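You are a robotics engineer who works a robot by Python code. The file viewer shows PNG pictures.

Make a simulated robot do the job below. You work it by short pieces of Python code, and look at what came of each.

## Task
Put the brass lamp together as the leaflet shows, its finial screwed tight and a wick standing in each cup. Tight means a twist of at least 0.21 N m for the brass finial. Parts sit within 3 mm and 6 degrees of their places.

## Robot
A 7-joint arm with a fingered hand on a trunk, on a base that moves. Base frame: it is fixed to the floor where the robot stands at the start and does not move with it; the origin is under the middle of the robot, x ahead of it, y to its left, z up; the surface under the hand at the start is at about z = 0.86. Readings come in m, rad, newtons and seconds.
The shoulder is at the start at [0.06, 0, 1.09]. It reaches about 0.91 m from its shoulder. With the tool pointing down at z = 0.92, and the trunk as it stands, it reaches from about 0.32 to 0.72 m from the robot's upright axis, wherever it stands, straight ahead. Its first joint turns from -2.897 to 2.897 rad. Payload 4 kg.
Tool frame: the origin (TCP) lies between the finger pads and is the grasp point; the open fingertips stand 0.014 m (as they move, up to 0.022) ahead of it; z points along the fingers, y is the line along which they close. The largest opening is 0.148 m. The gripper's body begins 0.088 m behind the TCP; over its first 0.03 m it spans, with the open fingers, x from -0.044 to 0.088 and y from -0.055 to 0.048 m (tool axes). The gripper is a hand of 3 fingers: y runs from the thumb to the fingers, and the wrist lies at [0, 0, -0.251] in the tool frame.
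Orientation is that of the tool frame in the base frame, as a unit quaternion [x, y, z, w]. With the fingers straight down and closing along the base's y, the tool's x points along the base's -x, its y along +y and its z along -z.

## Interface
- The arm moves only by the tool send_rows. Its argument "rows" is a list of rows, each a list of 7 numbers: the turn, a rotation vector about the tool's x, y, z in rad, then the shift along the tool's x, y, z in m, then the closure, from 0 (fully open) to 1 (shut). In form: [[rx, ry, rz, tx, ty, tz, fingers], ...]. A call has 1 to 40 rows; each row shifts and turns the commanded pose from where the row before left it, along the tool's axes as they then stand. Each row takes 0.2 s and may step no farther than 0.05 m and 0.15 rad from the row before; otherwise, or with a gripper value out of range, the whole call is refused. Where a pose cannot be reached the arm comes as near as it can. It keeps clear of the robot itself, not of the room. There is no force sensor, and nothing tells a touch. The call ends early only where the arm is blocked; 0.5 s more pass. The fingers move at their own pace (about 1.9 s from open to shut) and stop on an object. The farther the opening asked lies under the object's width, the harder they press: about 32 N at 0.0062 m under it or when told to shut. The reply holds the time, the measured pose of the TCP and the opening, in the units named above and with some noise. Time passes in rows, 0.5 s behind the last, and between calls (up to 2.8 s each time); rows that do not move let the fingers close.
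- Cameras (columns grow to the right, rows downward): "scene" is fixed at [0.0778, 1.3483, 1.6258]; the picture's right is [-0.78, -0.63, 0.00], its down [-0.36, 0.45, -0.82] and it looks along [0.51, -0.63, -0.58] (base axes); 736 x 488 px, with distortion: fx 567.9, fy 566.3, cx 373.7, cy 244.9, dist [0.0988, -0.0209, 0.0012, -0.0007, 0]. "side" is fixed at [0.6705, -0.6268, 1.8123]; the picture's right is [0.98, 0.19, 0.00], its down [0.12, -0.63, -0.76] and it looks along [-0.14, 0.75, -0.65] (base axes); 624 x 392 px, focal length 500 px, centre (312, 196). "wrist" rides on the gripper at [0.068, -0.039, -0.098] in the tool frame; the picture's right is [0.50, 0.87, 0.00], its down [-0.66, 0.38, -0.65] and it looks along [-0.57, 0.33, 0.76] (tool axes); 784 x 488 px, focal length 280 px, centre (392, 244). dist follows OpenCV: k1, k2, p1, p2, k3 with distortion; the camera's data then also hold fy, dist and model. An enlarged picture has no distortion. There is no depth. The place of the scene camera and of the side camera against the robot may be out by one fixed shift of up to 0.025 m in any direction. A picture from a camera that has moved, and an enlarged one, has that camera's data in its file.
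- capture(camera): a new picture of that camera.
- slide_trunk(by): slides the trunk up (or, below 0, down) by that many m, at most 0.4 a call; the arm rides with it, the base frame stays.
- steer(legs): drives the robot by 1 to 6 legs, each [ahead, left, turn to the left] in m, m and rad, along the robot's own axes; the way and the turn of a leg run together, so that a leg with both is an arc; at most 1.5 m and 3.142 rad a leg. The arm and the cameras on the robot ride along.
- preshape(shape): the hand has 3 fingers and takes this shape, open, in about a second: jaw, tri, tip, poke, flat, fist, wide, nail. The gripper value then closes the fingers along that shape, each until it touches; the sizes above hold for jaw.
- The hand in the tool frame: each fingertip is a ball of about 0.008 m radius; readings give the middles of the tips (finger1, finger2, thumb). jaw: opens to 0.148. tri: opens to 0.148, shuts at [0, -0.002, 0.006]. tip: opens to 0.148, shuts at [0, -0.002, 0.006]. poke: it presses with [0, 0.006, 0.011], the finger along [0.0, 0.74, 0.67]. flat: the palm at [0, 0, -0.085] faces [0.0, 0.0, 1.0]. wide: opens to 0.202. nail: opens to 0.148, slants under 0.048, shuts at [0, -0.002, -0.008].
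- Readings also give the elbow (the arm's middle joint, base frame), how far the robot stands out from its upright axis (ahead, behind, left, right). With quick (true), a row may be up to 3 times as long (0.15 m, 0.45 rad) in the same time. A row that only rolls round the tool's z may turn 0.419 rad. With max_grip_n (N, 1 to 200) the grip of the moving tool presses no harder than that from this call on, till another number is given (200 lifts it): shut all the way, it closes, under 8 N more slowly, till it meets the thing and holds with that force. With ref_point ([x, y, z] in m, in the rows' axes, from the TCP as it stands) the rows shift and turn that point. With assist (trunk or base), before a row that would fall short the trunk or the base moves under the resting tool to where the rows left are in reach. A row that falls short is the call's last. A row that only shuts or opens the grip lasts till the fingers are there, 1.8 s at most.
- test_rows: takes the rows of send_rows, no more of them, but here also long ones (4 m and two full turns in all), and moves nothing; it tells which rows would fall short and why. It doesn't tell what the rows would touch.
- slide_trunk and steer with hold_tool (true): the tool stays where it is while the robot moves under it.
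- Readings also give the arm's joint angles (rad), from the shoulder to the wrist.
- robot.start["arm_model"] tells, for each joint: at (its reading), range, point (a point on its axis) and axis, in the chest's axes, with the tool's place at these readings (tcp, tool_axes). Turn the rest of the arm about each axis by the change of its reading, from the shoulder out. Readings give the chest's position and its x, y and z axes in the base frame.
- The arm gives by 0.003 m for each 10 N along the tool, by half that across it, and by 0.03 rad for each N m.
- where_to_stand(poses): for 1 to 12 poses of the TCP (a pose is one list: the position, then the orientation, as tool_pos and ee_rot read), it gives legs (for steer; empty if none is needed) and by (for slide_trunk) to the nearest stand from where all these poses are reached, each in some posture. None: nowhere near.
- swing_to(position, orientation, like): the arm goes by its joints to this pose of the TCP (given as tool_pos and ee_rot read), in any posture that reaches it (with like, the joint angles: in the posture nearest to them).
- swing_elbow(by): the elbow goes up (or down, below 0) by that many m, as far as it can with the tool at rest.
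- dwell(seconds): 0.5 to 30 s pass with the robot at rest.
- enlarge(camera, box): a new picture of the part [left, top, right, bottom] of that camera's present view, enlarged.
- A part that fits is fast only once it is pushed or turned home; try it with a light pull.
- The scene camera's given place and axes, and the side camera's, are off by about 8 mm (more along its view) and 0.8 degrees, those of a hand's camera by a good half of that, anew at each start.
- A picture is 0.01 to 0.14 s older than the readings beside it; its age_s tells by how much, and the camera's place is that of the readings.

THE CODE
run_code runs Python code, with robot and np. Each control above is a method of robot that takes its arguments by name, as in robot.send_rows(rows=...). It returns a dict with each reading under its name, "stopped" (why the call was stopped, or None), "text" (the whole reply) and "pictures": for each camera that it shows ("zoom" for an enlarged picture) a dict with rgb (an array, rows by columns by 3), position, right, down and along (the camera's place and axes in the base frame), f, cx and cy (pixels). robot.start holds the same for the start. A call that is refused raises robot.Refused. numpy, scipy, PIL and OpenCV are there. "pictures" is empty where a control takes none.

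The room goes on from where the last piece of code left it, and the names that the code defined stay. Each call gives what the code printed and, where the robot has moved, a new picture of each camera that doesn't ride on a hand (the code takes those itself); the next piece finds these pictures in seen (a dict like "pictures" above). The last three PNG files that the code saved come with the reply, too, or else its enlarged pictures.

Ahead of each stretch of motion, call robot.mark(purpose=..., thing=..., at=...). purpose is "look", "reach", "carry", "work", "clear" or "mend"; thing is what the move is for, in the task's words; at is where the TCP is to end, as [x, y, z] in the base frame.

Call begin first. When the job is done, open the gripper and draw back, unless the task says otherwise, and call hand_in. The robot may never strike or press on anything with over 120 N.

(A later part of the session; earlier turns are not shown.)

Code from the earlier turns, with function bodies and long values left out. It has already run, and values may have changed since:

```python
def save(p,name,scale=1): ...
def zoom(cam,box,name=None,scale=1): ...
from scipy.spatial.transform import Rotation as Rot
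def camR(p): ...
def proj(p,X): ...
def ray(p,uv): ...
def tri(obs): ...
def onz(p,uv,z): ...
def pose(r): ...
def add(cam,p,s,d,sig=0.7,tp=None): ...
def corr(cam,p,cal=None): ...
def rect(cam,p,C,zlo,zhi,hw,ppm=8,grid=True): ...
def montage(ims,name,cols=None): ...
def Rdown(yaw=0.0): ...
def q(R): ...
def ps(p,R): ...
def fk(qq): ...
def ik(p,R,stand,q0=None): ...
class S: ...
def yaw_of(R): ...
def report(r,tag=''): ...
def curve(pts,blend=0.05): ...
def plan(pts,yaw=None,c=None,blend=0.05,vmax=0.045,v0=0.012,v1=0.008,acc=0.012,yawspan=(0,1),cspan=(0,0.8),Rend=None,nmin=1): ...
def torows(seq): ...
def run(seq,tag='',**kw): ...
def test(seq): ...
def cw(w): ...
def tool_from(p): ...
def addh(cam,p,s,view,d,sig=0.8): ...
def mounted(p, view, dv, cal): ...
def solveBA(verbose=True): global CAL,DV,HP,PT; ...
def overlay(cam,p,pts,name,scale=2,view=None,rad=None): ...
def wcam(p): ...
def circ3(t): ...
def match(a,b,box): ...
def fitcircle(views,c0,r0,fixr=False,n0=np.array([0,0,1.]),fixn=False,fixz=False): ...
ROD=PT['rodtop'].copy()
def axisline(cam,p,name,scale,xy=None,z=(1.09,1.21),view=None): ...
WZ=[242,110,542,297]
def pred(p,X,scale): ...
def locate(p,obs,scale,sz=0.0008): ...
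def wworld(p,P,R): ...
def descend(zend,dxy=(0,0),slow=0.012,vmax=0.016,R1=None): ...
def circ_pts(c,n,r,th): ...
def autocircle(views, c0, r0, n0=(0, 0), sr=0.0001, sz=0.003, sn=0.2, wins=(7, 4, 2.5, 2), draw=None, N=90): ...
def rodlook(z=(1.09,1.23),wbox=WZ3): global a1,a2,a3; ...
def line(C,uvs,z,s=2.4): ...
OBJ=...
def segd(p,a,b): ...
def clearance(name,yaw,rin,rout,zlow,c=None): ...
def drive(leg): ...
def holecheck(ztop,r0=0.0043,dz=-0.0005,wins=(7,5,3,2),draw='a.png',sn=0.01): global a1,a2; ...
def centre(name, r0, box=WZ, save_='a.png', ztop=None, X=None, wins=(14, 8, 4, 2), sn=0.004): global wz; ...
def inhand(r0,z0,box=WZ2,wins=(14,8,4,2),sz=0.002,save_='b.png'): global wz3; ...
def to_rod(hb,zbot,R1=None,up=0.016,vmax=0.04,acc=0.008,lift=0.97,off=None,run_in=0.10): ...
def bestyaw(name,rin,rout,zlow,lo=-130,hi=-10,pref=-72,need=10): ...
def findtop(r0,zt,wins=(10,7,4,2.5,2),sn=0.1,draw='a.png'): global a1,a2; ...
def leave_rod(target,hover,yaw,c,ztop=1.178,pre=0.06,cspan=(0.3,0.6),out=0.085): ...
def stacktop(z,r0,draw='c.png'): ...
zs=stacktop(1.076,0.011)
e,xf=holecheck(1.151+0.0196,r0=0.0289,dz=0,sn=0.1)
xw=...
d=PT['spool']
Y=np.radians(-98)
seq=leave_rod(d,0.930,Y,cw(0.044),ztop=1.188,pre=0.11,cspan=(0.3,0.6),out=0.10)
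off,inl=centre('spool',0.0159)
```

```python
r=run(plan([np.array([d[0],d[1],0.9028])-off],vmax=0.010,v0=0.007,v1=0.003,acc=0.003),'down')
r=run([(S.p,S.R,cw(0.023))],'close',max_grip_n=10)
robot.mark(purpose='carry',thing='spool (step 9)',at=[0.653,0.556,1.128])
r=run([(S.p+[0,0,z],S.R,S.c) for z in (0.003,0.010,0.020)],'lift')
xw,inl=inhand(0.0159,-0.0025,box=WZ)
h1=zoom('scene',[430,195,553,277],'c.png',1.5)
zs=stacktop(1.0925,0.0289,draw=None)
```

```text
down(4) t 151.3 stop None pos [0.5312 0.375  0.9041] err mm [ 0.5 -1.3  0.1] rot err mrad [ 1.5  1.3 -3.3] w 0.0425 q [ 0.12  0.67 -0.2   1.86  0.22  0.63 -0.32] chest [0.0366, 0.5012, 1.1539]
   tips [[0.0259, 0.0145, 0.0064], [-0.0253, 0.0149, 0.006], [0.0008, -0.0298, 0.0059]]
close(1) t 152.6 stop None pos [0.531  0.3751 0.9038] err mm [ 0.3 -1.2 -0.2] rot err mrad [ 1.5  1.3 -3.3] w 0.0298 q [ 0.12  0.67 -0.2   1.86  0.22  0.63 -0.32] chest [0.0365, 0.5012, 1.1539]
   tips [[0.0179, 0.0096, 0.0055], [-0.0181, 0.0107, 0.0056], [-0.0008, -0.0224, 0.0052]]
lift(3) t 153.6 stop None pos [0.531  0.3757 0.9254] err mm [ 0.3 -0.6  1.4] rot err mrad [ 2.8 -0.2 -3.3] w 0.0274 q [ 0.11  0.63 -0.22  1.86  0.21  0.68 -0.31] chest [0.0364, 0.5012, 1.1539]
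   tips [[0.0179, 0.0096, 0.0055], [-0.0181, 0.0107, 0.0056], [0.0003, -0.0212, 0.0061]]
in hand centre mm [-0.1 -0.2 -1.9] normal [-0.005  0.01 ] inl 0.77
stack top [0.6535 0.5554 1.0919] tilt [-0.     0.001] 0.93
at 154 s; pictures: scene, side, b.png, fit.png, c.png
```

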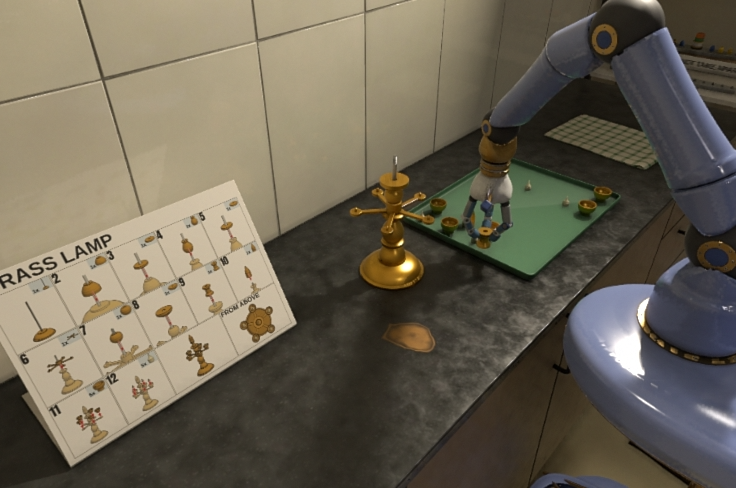

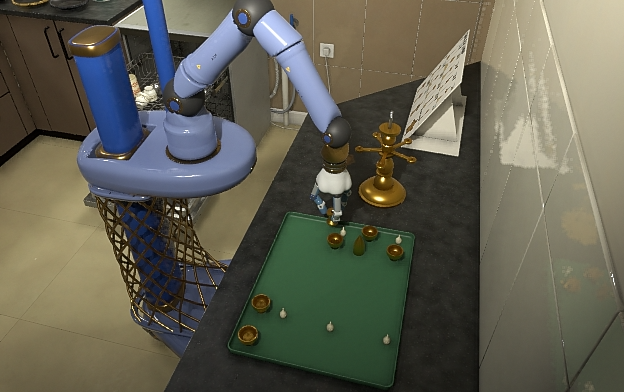

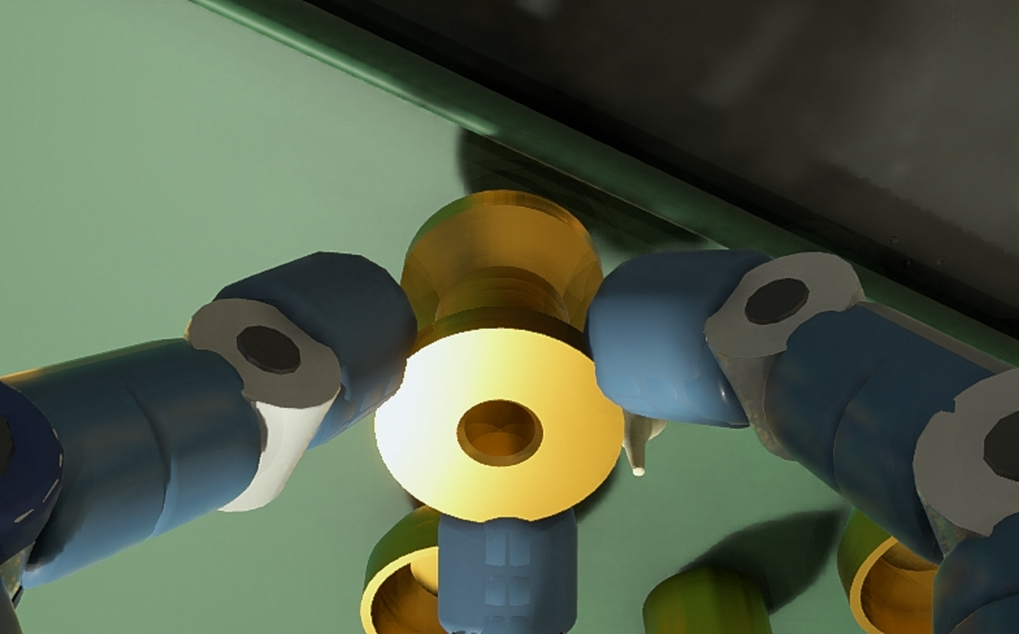

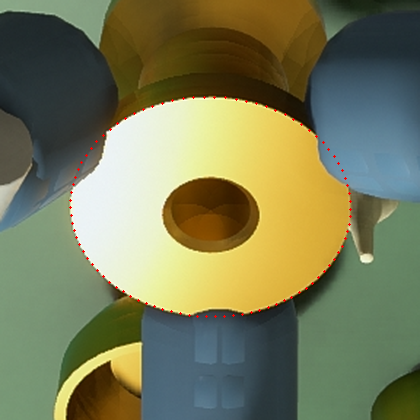

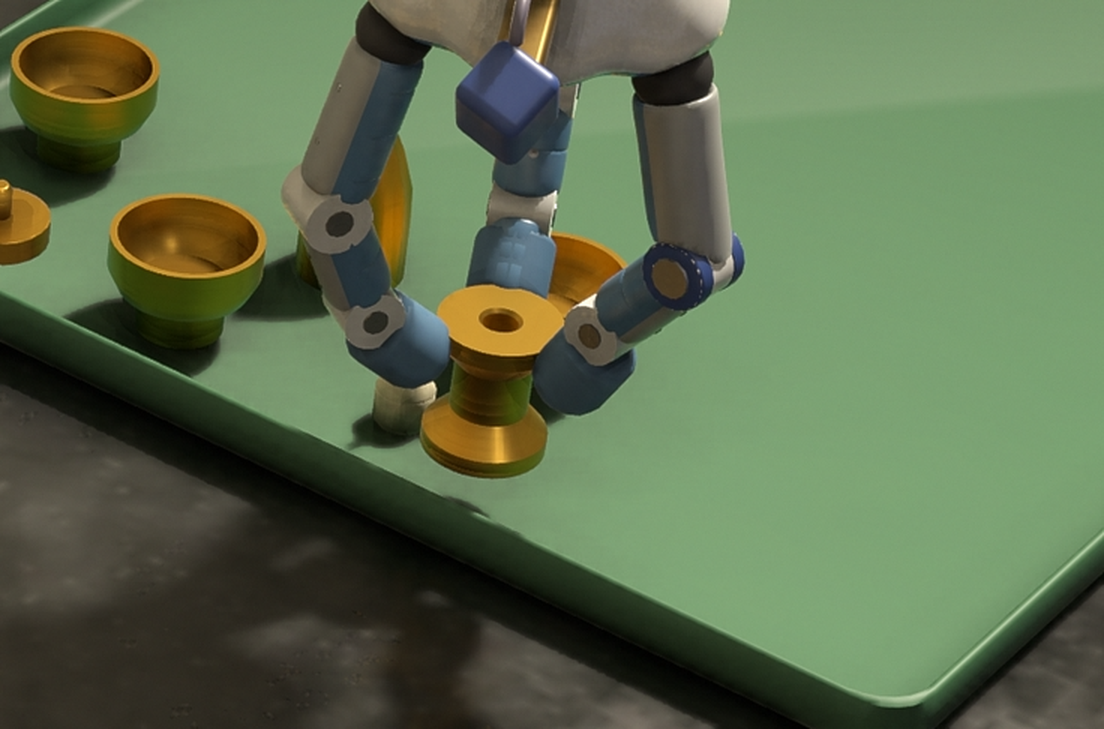

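```python
print(S.p,S.c,xw,zs,ROD)
seq=to_rod([xw[0],xw[1],xw[2]+0.038],1.151,run_in=0.11,lift=1.0)
for p,R,c in seq: print(np.round(p,4), round(np.degrees(np.arctan2(-R[1,0],-R[0,0])),1), round(c,3))
print(test(seq))
```

```text
[0.53069718 0.37625203 0.92395498] 0.8445945945945946 [-5.83419475e-05 -2.44132704e-04 -1.91038387e-03 -5.27370271e-03
  1.04508251e-02  1.58992180e-02] 1.0919368648789538 [0.65338576 0.55615125 1.14470116]
[0.5307 0.3763 0.9384] -98.0 0.845
[0.5307 0.3763 0.9607] -98.0 0.845
[0.5324 0.3787 0.9909] -98.0 0.845
[0.539  0.3884 1.0269] -96.3 0.845
[0.5495 0.4038 1.0623] -92.9 0.845
[0.5601 0.4194 1.0975] -89.6 0.845
[0.5707 0.4349 1.1328] -86.2 0.845
[0.5814 0.4505 1.168 ] -82.8 0.845
[0.5967 0.473  1.1964] -79.4 0.845
[0.6177 0.5037 1.2036] -76.1 0.845
[0.635  0.5291 1.2036] -72.7 0.845
[0.6479 0.548  1.2034] -72.0 0.845
[0.6538 0.5566 1.1944] -72.0 0.845
[0.6541 0.5571 1.1876] -72.0 0.845
every row is in reach
fingertips at the last pose, as now bent (base frame): [[0.658, 0.576, 1.182], [0.67, 0.542, 1.182], [0.634, 0.549, 1.181]]
None
at 154 s; pictures: scene, side
```

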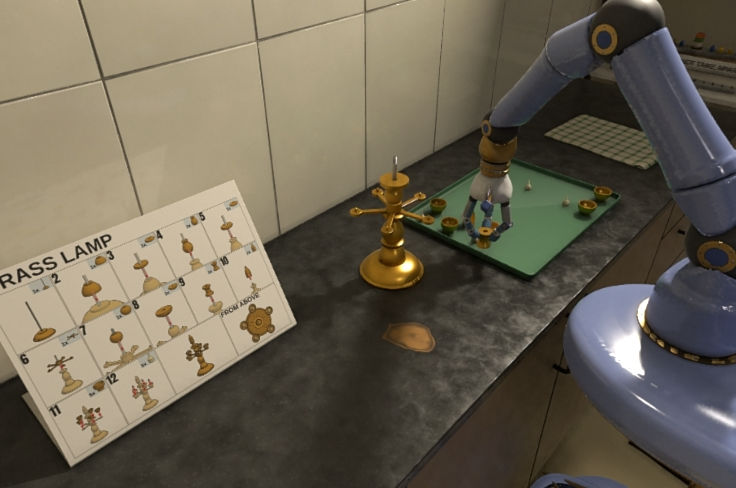

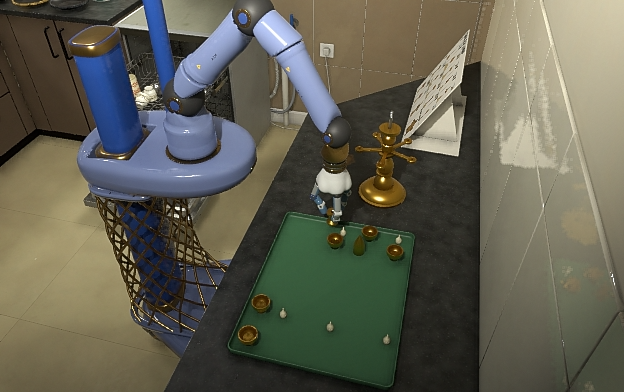

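```python
run(seq,'to rod')
e,xf=holecheck(1.151+0.038,r0=0.0159,dz=0,sn=0.1)
```

```text
to rod(14) t 156.9 stop None pos [0.6538 0.556  1.1868] err mm [-0.3 -1.1 -0.8] rot err mrad [ 0.4 -2.8 -3.2] w 0.0277 q [-0.14  0.67 -0.1   0.88  0.06  1.59 -0.25] chest [0.0367, 0.5013, 1.1539]
   tips [[0.0179, 0.0096, 0.0055], [-0.0181, 0.0107, 0.0056], [0.0003, -0.0212, 0.0061]]
off axis mm [ 0.2 -1.6] z 1.1885 tilt [-0.007  0.002] r 0.016 inl 0.67
at 157 s; pictures: scene, side, a.png
```

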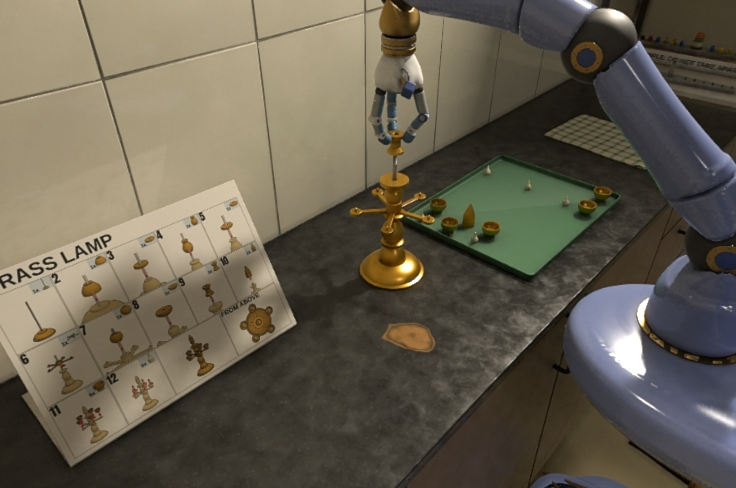

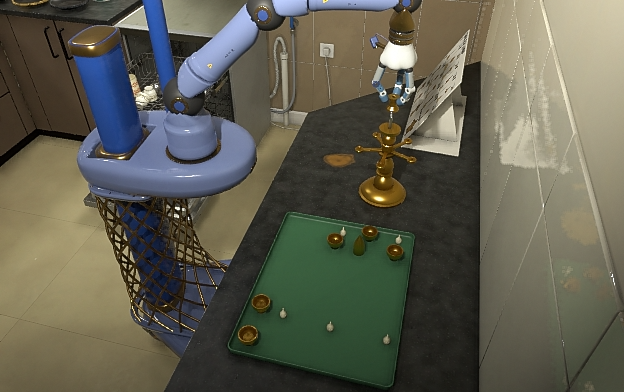

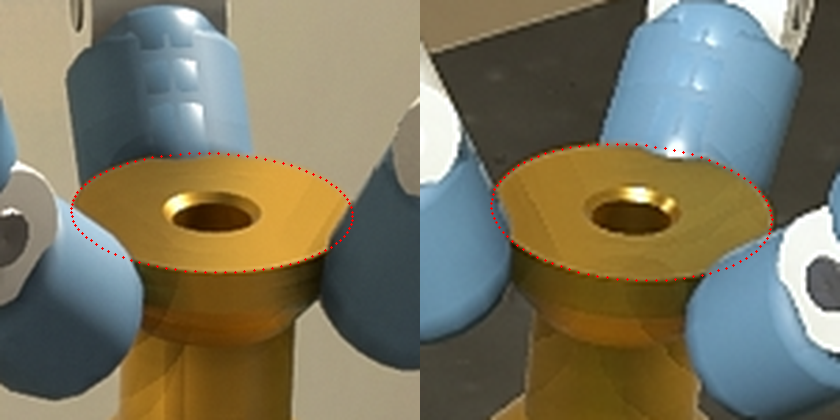

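```python
run(descend(S.p[2]-(xf[0][2]-0.038-zs)+0.0003,-e-[0.0004,0.0001]),'down')
a1=zoom('scene',[335,100,458,182],'a.png'); a2=zoom('side',[340,70,444,135],'b.png')
zt=stacktop(1.130,0.0159)
```

```text
down(9) t 159.1 stop None pos [0.653  0.5579 1.1289] err mm [-0.5 -0.7 -0.4] rot err mrad [ 0.4 -2.8 -3.2] w 0.0276 q [-0.18  0.66 -0.15  1.08  0.09  1.4  -0.27] chest [0.0367, 0.5014, 1.1536]
   tips [[0.0187, 0.0107, 0.0051], [-0.0183, 0.0112, 0.0058], [0.0003, -0.0212, 0.0061]]
stack top [0.653  0.5559 1.1311] tilt [-0.012 -0.001] 0.6
at 159 s; pictures: scene, side, a.png, b.png, c.png
```

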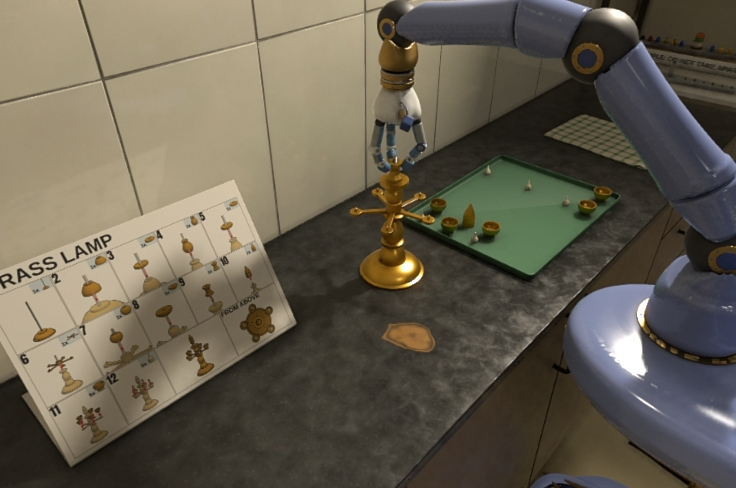

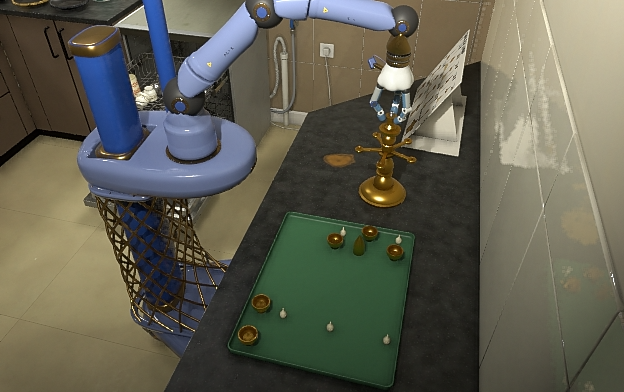

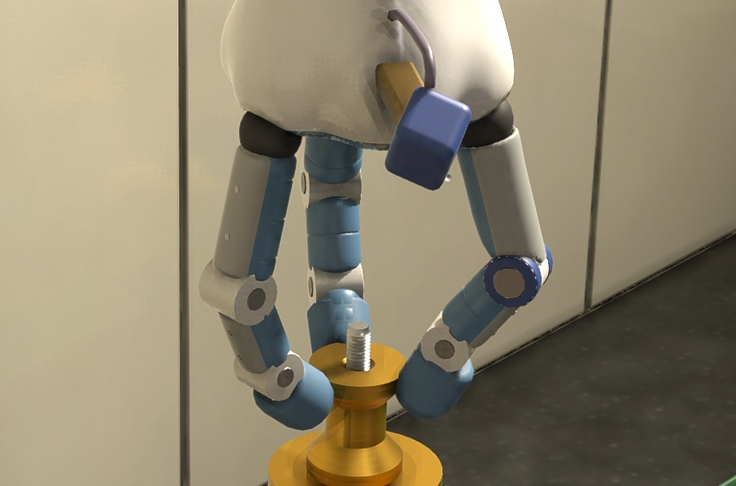

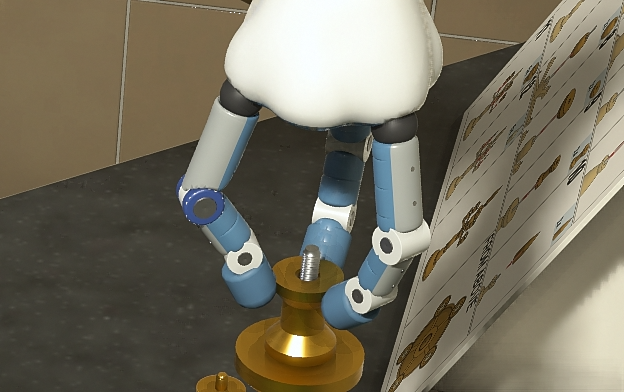

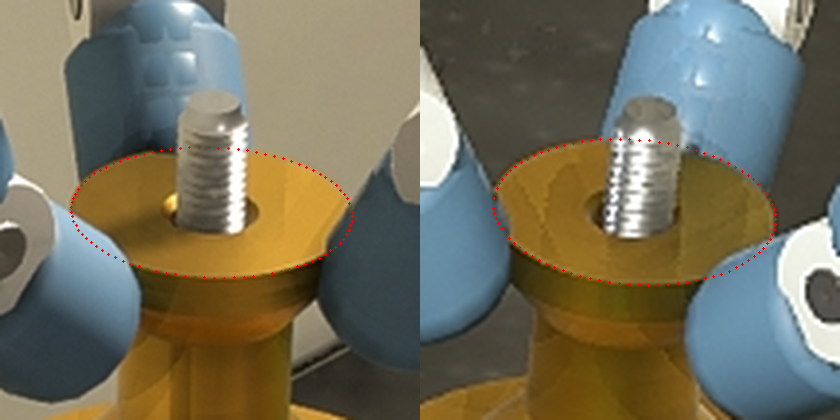

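```python
z1=zoom('scene',[440,192,500,240],'a.png'); z2=zoom('side',[330,222,392,264],'b.png')
z3=zoom('scene',[130,240,300,400],'c.png')
```

```text
at 159 s; pictures: a.png, b.png, c.png
```

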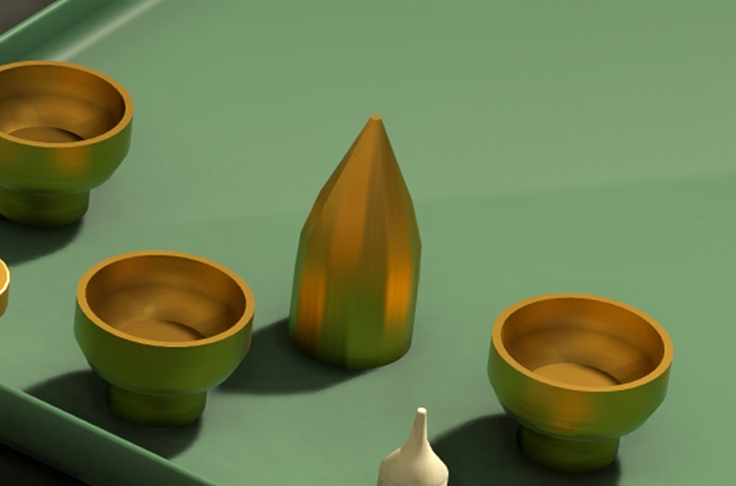

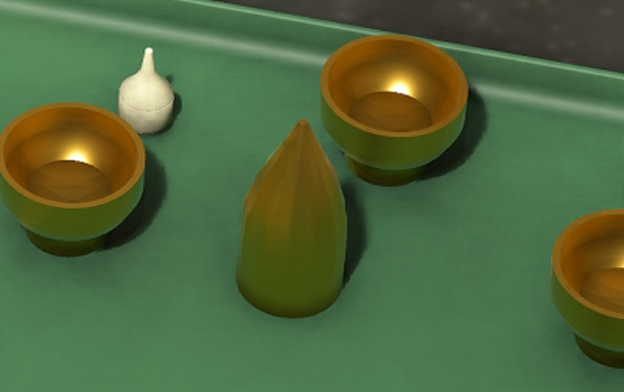

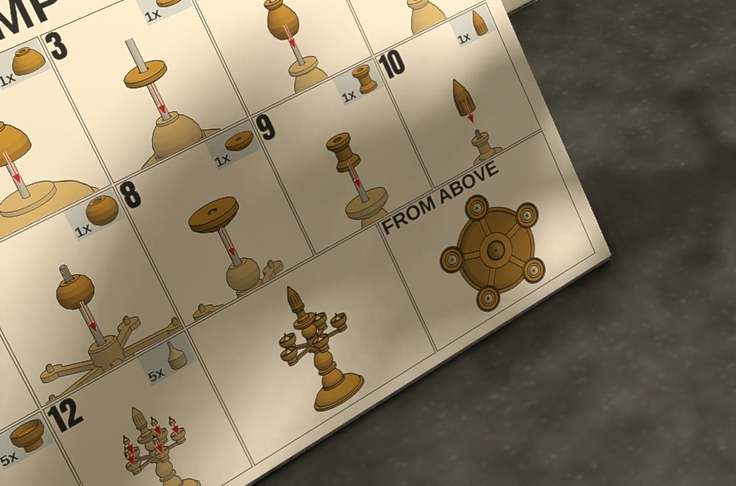

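```python
OBJ.pop('spool',None); print(OBJ)
for y in range(-50,-10,4): print(y,clearance('finial',np.radians(y),0.022,0.045,0.875))
print(robot.start['arm_model'] if 0 else '')
print(S.last['text'][:1500])
```

```text
{'finial': (0.0149, 0.93), 'cupA': (0.0209, 0.896), 'wickA': (0.008, 0.895), 'cupB': (0.0209, 0.896), 'wickB': (0.008, 0.895), 'cupC': (0.0209, 0.896), 'wickC': (0.008, 0.895), 'cupD': (0.0209, 0.896), 'wickD': (0.008, 0.895), 'cupE': (0.0209, 0.896), 'wickE': (0.008, 0.895)}
-50 [(-0.1, 'cupB'), (16.8, 'cupC')]
-46 [(3.0, 'cupB'), (19.0, 'cupA')]
-42 [(6.2, 'cupB'), (17.8, 'cupA')]
-38 [(9.2, 'cupB'), (16.9, 'wickB')]
-34 [(12.0, 'cupB'), (14.8, 'wickB')]
-30 [(13.1, 'wickB'), (14.6, 'cupB')]
-26 [(11.8, 'wickB'), (17.0, 'cupB')]
-22 [(11.1, 'wickB'), (15.2, 'cupC')]
-18 [(10.8, 'wickB'), (12.1, 'cupC')]
-14 [(9.0, 'cupC'), (11.2, 'wickB')]

time_s: 159.1
tool_pos: [0.653, 0.5579, 1.1289]
ee_rot: [0.589, 0.808, 0.001, 0.001]
width: 0.0276
shape: tri
fingertips: [[0.0187, 0.0107, 0.0051], [-0.0183, 0.0112, 0.0058], [0.0003, -0.0212, 0.0061]]
joint angles: [-0.18, 0.658, -0.147, 1.084, 0.093, 1.403, -0.267]
elbow: [0.3264, 0.5384, 1.4013]
joints allow a turn about the tool's z of: [3.491, -2.967]
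trunk travel left (down, up): [-0.588, 0.002]
robot x, y, heading: [0.0379, 0.4986, -0.002]
stands out: [0.67, 0.294, 0.342, 0.305]
chest position: [0.0367, 0.5014, 1.1536]
chest axes: [[1.0, -0.0027, -0.0003], [0.0027, 1.0, -0.0001], [0.0003, 0.0001, 1.0]]
at 159 s; pictures: none, as the robot has not moved
```

```python
robot.mark(purpose='clear',thing='spool',at=[0.654,0.557,1.178])
run([(S.p.copy(),S.R,cw(0.044))],'release')
F=np.array(PT['finial']); 
robot.mark(purpose='reach',thing='finial',at=[float(F[0]),float(F[1]),0.890])
seq=leave_rod(F,0.935,np.radians(-30),cw(0.046),ztop=1.178,pre=0.07,out=0.10)
for p,R,c in seq: print(np.round(p,4), round(np.degrees(np.arctan2(-R[1,0],-R[0,0])),1), round(c,3), 'rho',round(np.linalg.norm(p[:2]-ROD[:2]),3))
test(seq)
zt=stacktop(1.130,0.0159)
```

```text
release(1) t 160.2 stop None pos [0.6527 0.558  1.129 ] err mm [-0.8 -0.6 -0.3] rot err mrad [ 0.4 -2.8 -3.2] w 0.0433 q [-0.18  0.66 -0.14  1.08  0.09  1.4  -0.26] chest [0.0365, 0.5013, 1.1536]
   tips [[0.0251, 0.0152, 0.0065], [-0.0255, 0.015, 0.0064], [-0.0008, -0.0289, 0.0061]]
[0.6535 0.5586 1.1459] -72.0 0.703 rho 0.002
[0.6529 0.5551 1.171 ] -72.0 0.703 rho 0.001
[0.648  0.5223 1.1765] -72.0 0.703 rho 0.034
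[0.6417 0.4804 1.1731] -71.4 0.702 rho 0.077
[0.6359 0.4422 1.1545] -65.5 0.699 rho 0.115
[0.6313 0.4119 1.124 ] -59.7 0.695 rho 0.146
[0.6269 0.3821 1.0929] -53.8 0.692 rho 0.176
[0.6224 0.3524 1.0619] -47.9 0.689 rho 0.206
[0.6179 0.3227 1.0307] -42.0 0.689 rho 0.236
[0.6149 0.303  0.9971] -36.2 0.689 rho 0.256
[0.6142 0.2981 0.9675] -30.3 0.689 rho 0.261
[0.6142 0.298  0.9466] -30.0 0.689 rho 0.261
[0.6142 0.298  0.935 ] -30.0 0.689 rho 0.261
every row is in reach
fingertips at the last pose, as now bent (base frame): [[0.6, 0.323, 0.929], [0.643, 0.298, 0.929], [0.599, 0.272, 0.929]]
stack top [0.6528 0.5556 1.1299] tilt [-0.001  0.001] 0.89
at 160 s; pictures: scene, side, c.png
```

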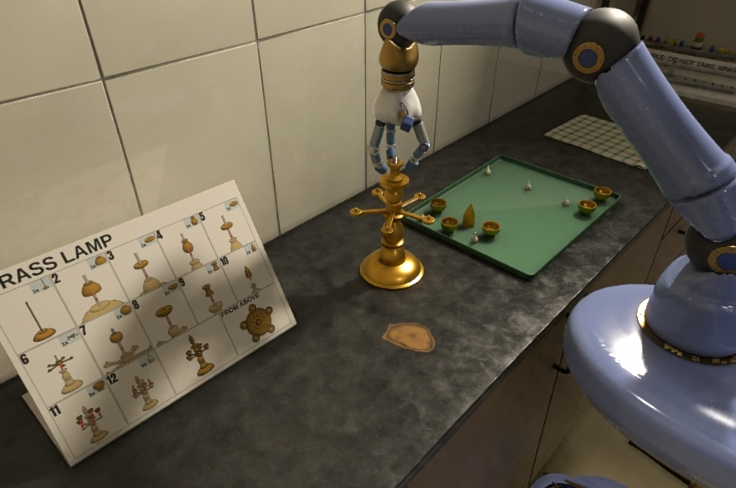

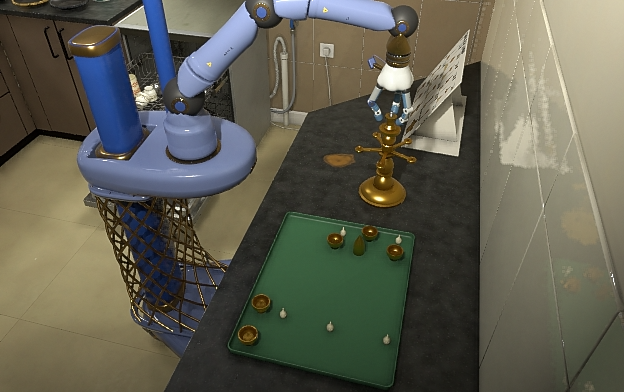

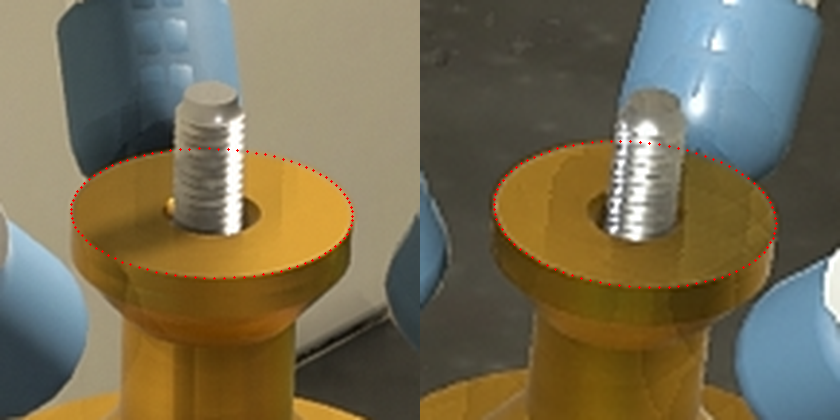

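```python
run(seq,'to finial')
wz=zoom('wrist',[272,130,572,317],'a.png')
cam=wcam(wz)
pr=(pose(S.last)[0]+tool_from(wz)[0])/2
print('tip pred',proj(cam,S.R.T@(F-pr)), 'readings-cmd',(pr-S.p)*1000)
z1=zoom('scene',[430,170,510,240],'b.png')
```

```text
to finial(13) t 163.3 stop None pos [0.6149 0.2981 0.936 ] err mm [0.7 0.1 1. ] rot err mrad [ 2.4  1.4 -2.2] w 0.047 q [ 0.36  0.84 -0.02  1.37  0.02  0.93 -1.43] chest [0.0364, 0.5012, 1.1536]
   tips [[0.0267, 0.0165, 0.006], [-0.0275, 0.0158, 0.006], [-0.0002, -0.0313, 0.0065]]
tip pred [[304.74334673 252.75163996]] readings-cmd [-0.80536716 -0.64788038  0.94170019]
at 163 s; pictures: scene, side, a.png, b.png
```

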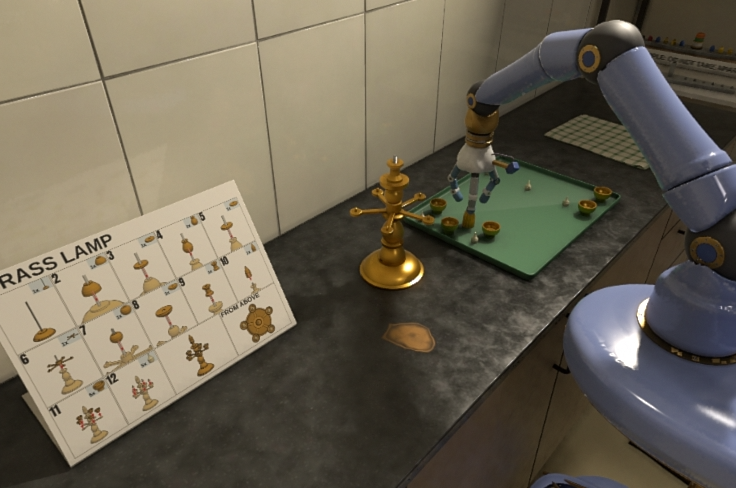

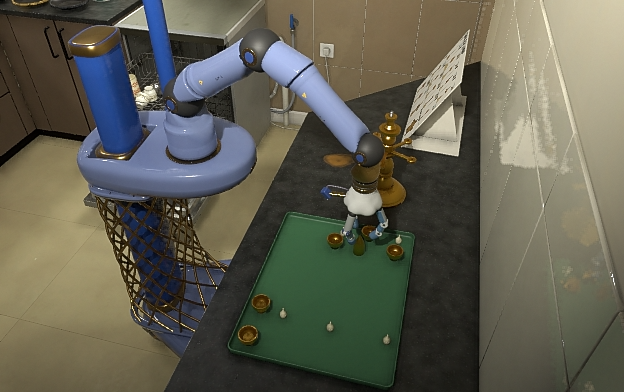

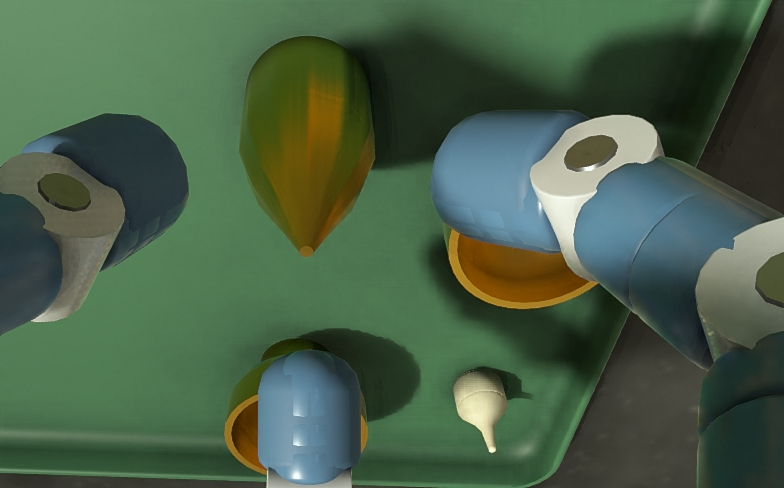

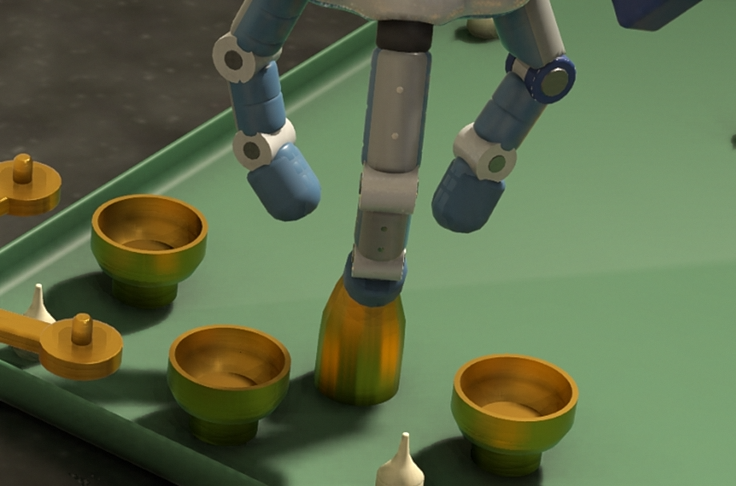

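```python
seq=plan([[S.p[0]+0.0002,S.p[1]-0.0002,0.8880]],vmax=0.018,v0=0.008,v1=0.004,acc=0.006)
run(seq,'down')
run([(S.p.copy(),S.R,cw(0.021))]*2,'close',max_grip_n=12)
robot.mark(purpose='carry',thing='finial',at=[float(ROD[0]),float(ROD[1]),1.166])
run(plan([[S.p[0],S.p[1],S.p[2]+0.022]],vmax=0.012,v0=0.005,v1=0.008,acc=0.006),'lift')
wz=zoom('wrist',[242,130,542,317],'a.png')
z1=zoom('scene',[430,170,510,240],'b.png'); z2=zoom('side',[320,205,400,265],'c.png')
```

```text
down(4) t 164.4 stop None pos [0.6154 0.2956 0.8883] err mm [ 1.  -2.2  0.3] rot err mrad [ 2.5  1.4 -2.8] w 0.047 q [ 0.37  0.93 -0.01  1.36  0.01  0.85 -1.43] chest [0.0366, 0.5012, 1.1536]
   tips [[0.0267, 0.0165, 0.006], [-0.0275, 0.0158, 0.006], [-0.0002, -0.0313, 0.0065]]
close(2) t 165.5 stop None pos [0.6152 0.2957 0.8882] err mm [ 0.8 -2.1  0.2] rot err mrad [ 1.9 -0.5 -2.2] w 0.0291 q [ 0.37  0.93 -0.01  1.37  0.01  0.85 -1.43] chest [0.0365, 0.5012, 1.1536]
   tips [[0.0189, 0.0109, 0.0043], [-0.0163, 0.0094, 0.0054], [0.0, -0.021, 0.0052]]
lift(3) t 166.6 stop None pos [0.6149 0.2958 0.9096] err mm [ 0.5 -2.  -0.4] rot err mrad [ 1.9 -0.5 -2.2] w 0.0279 q [ 0.37  0.89 -0.01  1.37  0.01  0.88 -1.43] chest [0.0367, 0.5011, 1.1536]
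   tips [[0.0185, 0.0098, 0.0051], [-0.0163, 0.0094, 0.0054], [0.0, -0.021, 0.0052]]
at 167 s; pictures: scene, side, a.png, b.png, c.png
```

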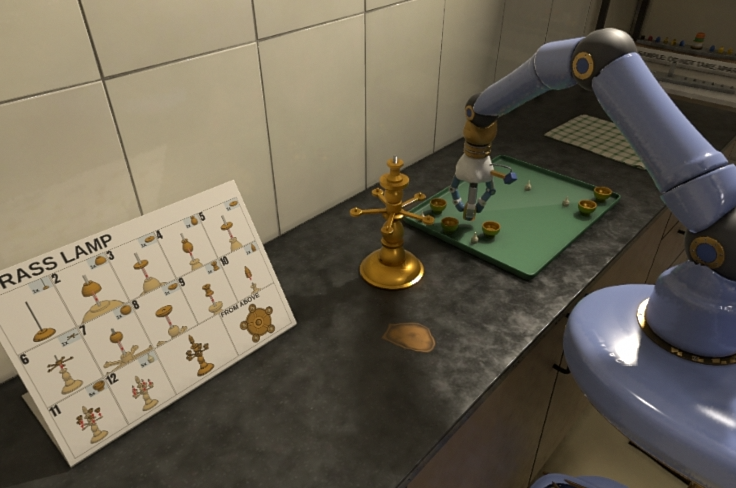

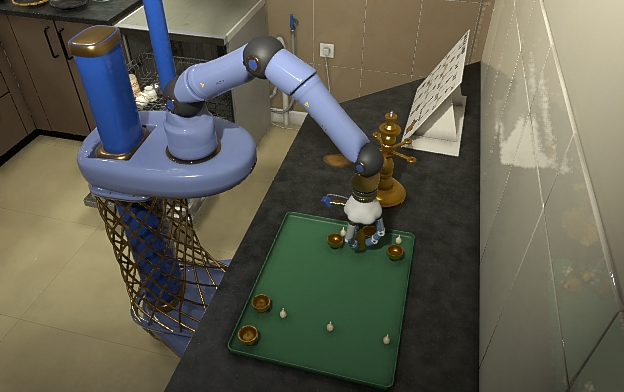

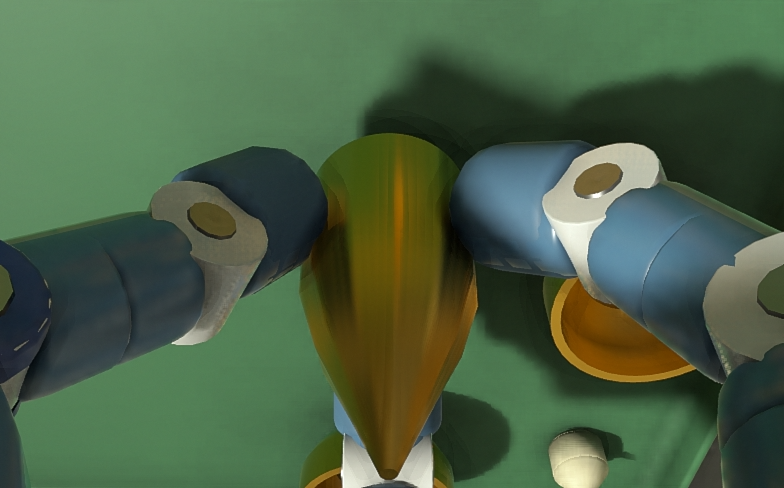

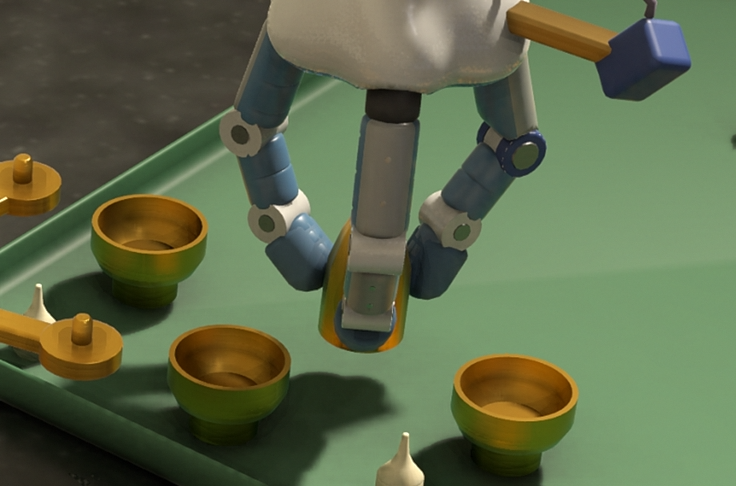

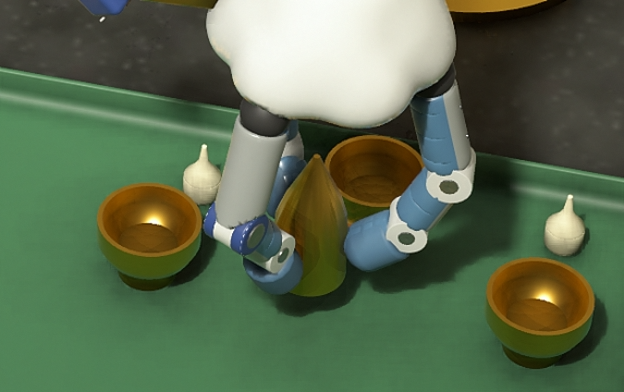

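```python
cam=wcam(wz)
d=ray(cam,(389,473.5)); print(d)
def onplane_tool(cam,uv,z):
    d=np.array(ray(cam,uv)).reshape(-1)[-3:]; o=np.array(cam['position'] if isinstance(cam,dict) and 'position' in cam else cam['p']); return o+d*(z-o[2])/d[2]
print(cam.keys())
print('tip',onplane_tool(cam,(389,473.5),-0.0413)*1000)
xb,inl=autocircle([(cam,wz['rgb'])],np.array([0,0,0.0214]),0.0149,sr=0.00003,sz=0.0005,wins=(10,6,3,2),draw='fit.png',sn=0.005)
print(np.round(xb*1000,1),inl)
```

```text
[-0.70258655  0.4009393   0.58789439]
dict_keys(['position', 'right', 'down', 'along', 'f', 'cx', 'cy', 'age_s', 'rgb'])
tip [  1.77531936  -0.25280449 -41.3       ]
[ 0.4  0.4 21.4 -0.3 -0.1 14.9] 0.36
at 167 s; pictures: fit.png
```

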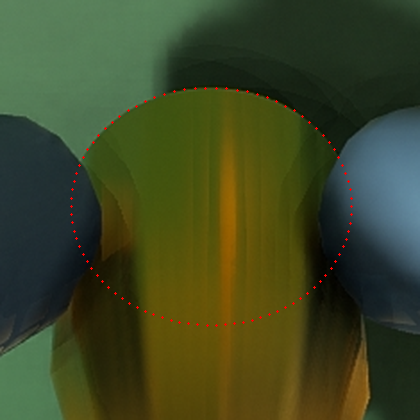

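```python
hb=np.array([0.0004,0.0003,0.0214]); R1=Rdown(np.radians(74))
t=np.array([ROD[0],ROD[1],1.150])-R1@hb-np.array([-0.0005,-0.0012,-0.0005]); ztop=t[2]+0.016
v=t[:2]-S.p[:2]; v/=np.linalg.norm(v)
seq=plan([[S.p[0],S.p[1],0.99],[t[0]-v[0]*0.12,t[1]-v[1]*0.12,ztop],[t[0],t[1],ztop],t],Rend=R1,blend=[0.04,0.04,0.014],vmax=0.04,v0=0.01,v1=0.004,acc=0.008,yawspan=(0.08,0.92))
for p,R,c in seq: print(np.round(p,4), round(np.degrees(np.arctan2(-R[1,0],-R[0,0])),1), round(c,3), 'rho',round(np.linalg.norm(p[:2]-ROD[:2]),3))
tx=robot.test_rows(rows=torows(seq))['text']; print(tx)
if 'every row is in reach' in tx:
    r=run(seq,'to rod'); print(r["joints allow a turn about the tool's z of"])
    wz=zoom('wrist',[242,60,542,247],'c.png')
    a1=zoom('scene',[360,125,432,173],'a.png'); a2=zoom('side',[360,90,424,130],'b.png')
```

```text
[0.6144 0.2978 0.923 ] -30.0 0.858 rho 0.261
[0.6144 0.2978 0.9427] -24.4 0.858 rho 0.261
[0.6146 0.2992 0.969 ] -16.7 0.858 rho 0.26
[0.616  0.3085 1.0008] -9.0 0.858 rho 0.25
[0.619  0.3277 1.0318] -1.2 0.858 rho 0.231
[0.6222 0.3489 1.0616] 6.5 0.858 rho 0.21
[0.6255 0.3702 1.0914] 14.3 0.858 rho 0.188
[0.6288 0.3914 1.1211] 22.0 0.858 rho 0.167
[0.632  0.4127 1.1509] 29.7 0.858 rho 0.145
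[0.6359 0.438  1.1768] 37.5 0.858 rho 0.119
[0.6412 0.4723 1.1877] 45.2 0.858 rho 0.085
[0.6462 0.5048 1.1879] 53.0 0.858 rho 0.052
[0.6501 0.5306 1.1879] 60.7 0.858 rho 0.026
[0.6531 0.5497 1.1871] 68.4 0.858 rho 0.006
[0.6542 0.5573 1.1779] 74.0 0.858 rho 0.001
[0.6543 0.5577 1.1719] 74.0 0.858 rho 0.002
every row is in reach
fingertips at the last pose, as now bent (base frame): [[0.639, 0.542, 1.167], [0.649, 0.576, 1.167], [0.673, 0.551, 1.167]]
to rod(16) t 170.2 stop None pos [0.6529 0.557  1.1729] err mm [-1.4 -0.7  1. ] rot err mrad [ 2.8 -0.4 -0.1] w 0.0283 q [ 0.11  0.69  0.44  0.94 -0.27  1.56 -2.62] chest [0.0363, 0.5012, 1.1536]
   tips [[0.0185, 0.0098, 0.0051], [-0.0171, 0.0089, 0.0049], [0.0, -0.021, 0.0052]]
[6.109, -0.524]
at 170 s; pictures: scene, side, c.png, a.png, b.png
```

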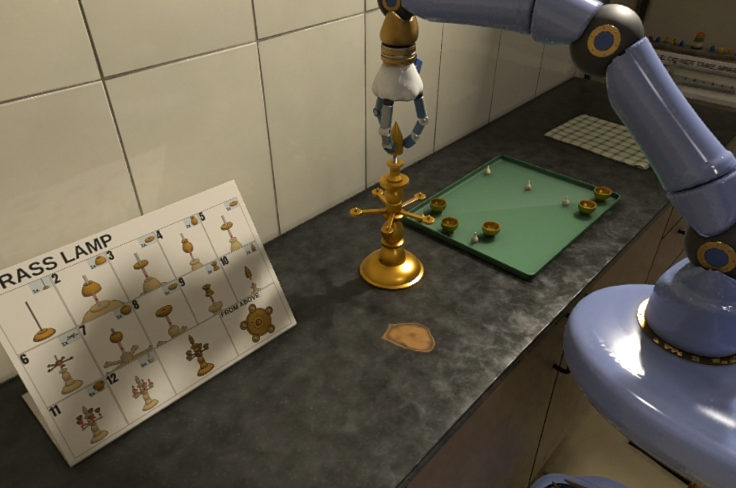

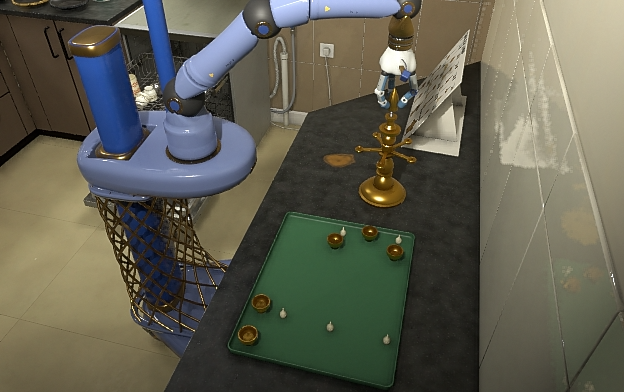

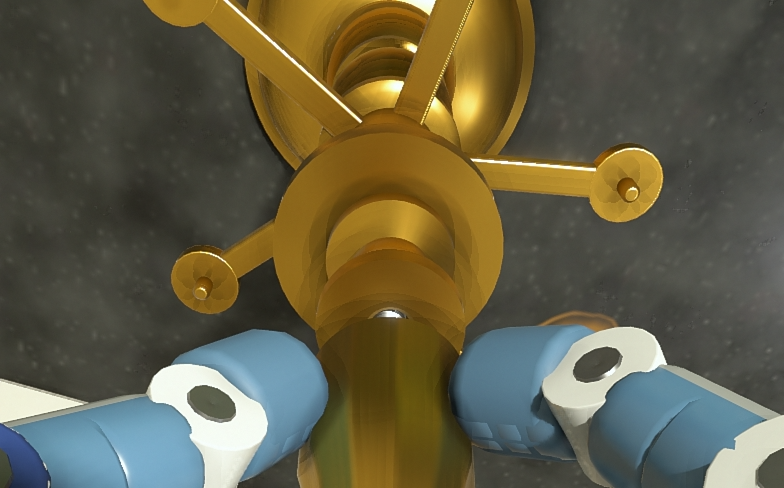

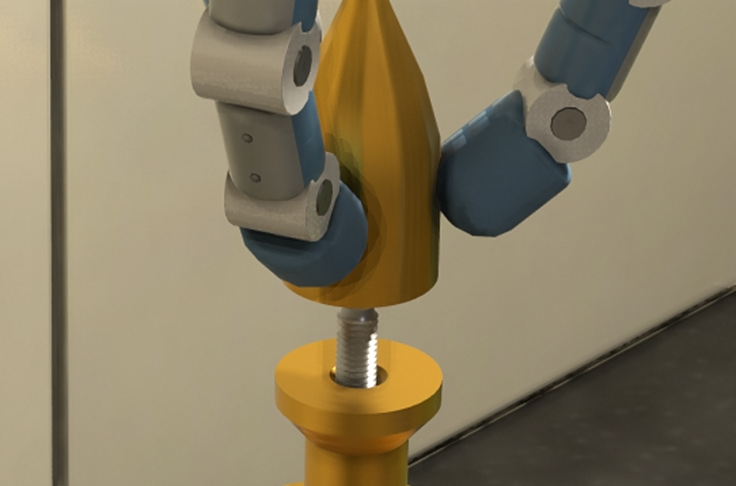

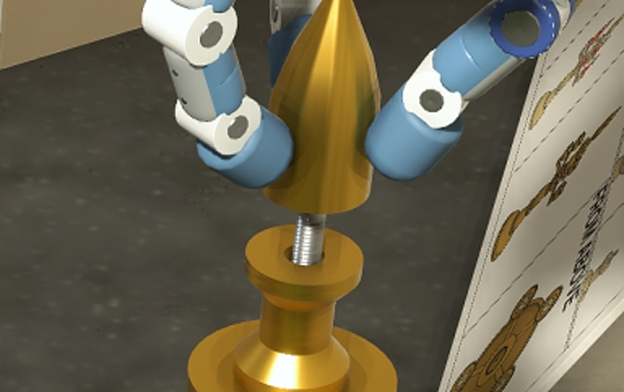

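```python
V=[(corr('scene',a1),a1['rgb']),(corr('side',a2),a2['rgb'])]
xf,inl=autocircle(V,[ROD[0],ROD[1],1.151],0.0149,sr=0.00005,sz=0.003,sn=0.02,wins=(9,6,3,2),draw='a.png')
print('finial bottom',np.round(xf,4),inl,'off',np.round((xf[:2]-ROD[:2])*1000,1))
xs,inl=autocircle(V,[ROD[0],ROD[1],1.130],0.0159,sr=0.00005,sz=0.003,sn=0.02,wins=(9,6,3,2),draw='b.png')
print('spool',np.round(xs,4),inl,'off',np.round((xs[:2]-ROD[:2])*1000,1))
cam=wcam(wz)
xb,inl=autocircle([(cam,wz['rgb'])],np.array([0.0004,0.0004,0.0214]),0.0149,sr=0.00003,sz=0.0005,wins=(6,3,2),sn=0.005)
print('finial in tool',np.round(xb*1000,1),inl)
xs2,inl=autocircle([(cam,wz['rgb'])],np.array([0,0,0.0214+xf[2]-1.130]),0.0159,sr=0.00003,sz=0.0005,wins=(8,5,3,2),sn=0.005,draw='c.png')
print('spool in tool',np.round(xs2*1000,1),inl,'finial-spool in world',np.round(S.R@(xb[:3]-xs2[:3])*1000,1))
```

```text
finial bottom [ 0.6534  0.5556  1.1513 -0.0026  0.0113  0.0149] 0.48 off [-0.  -0.6]
spool [ 6.5280e-01  5.5550e-01  1.1299e+00 -1.3000e-03  9.0000e-04  1.6000e-02] 0.91 off [-0.6 -0.6]
finial in tool [ 0.2  0.2 21.2 -0.2  0.1 14.9] 0.24
spool in tool [ 0.8  0.3 42.2 -0.1  2.3 15.9] 0.3 finial-spool in world [ 0.3  0.5 20.9]
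at 170 s; pictures: a.png, b.png, c.png
```

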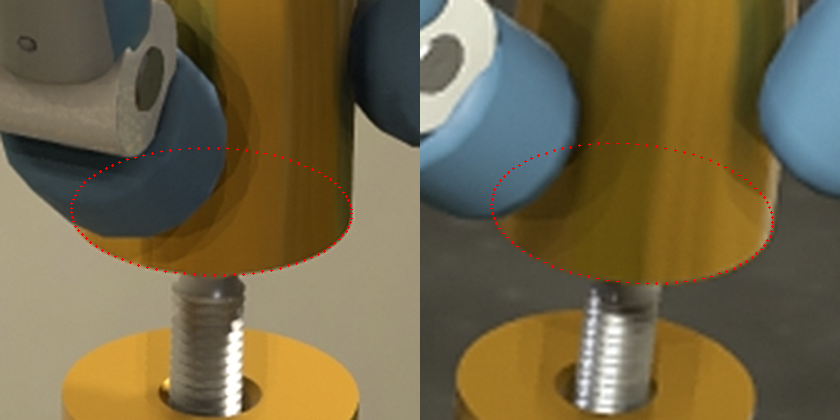

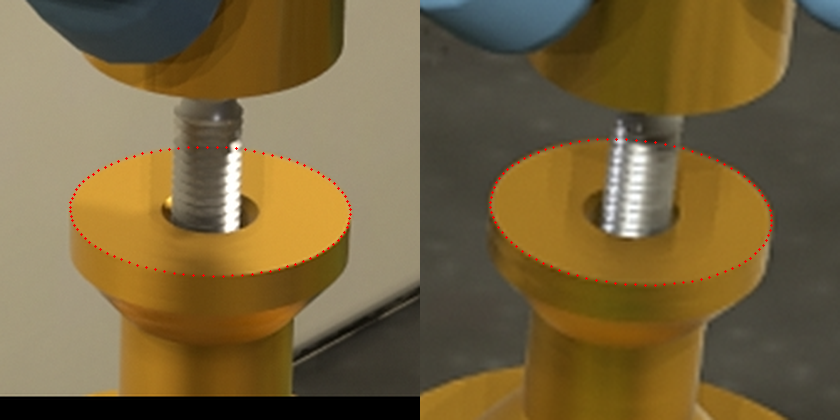

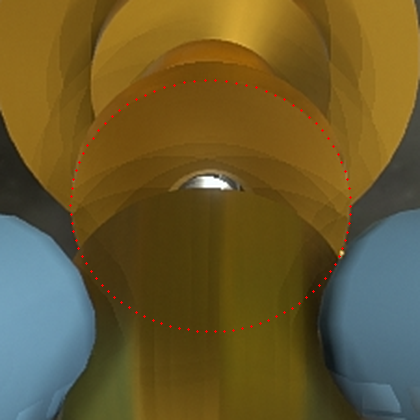

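```python
def fin(z0,draw='c.png',save=True):
    global a1,a2
    a1=zoom('scene',[360,125,432,173],'a.png' if save else None); a2=zoom('side',[360,90,424,130],'b.png' if save else None)
    V=[(corr('scene',a1),a1['rgb']),(corr('side',a2),a2['rgb'])]
    xf,inl=autocircle(V,[ROD[0],ROD[1],z0],0.0149,sr=0.00005,sz=0.003,sn=0.02,wins=(9,6,3,2),draw=draw)
    print('finial bottom z %.4f'%xf[2],'off',np.round((xf[:2]-ROD[:2])*1000,1),'tilt',np.round(xf[3:5],3),inl); return xf
run(descend(S.p[2]-0.010,(-0.0005,0.0002),vmax=0.004),'down')
xf=fin(1.142)
```

```text
down(3) t 171.1 stop None pos [0.6547 0.5572 1.1621] err mm [ 0.9 -0.7  0.2] rot err mrad [ 2.8 -0.4 -1.7] w 0.0283 q [ 0.12  0.69  0.44  0.98 -0.27  1.52 -2.62] chest [0.0367, 0.5013, 1.1536]
   tips [[0.0185, 0.0098, 0.0051], [-0.0171, 0.0089, 0.0049], [0.0, -0.021, 0.0052]]
finial bottom z 1.1411 off [ 0.3 -0.5] tilt [ 0.005 -0.004] 0.44
at 171 s; pictures: scene, side, a.png, b.png, c.png
```

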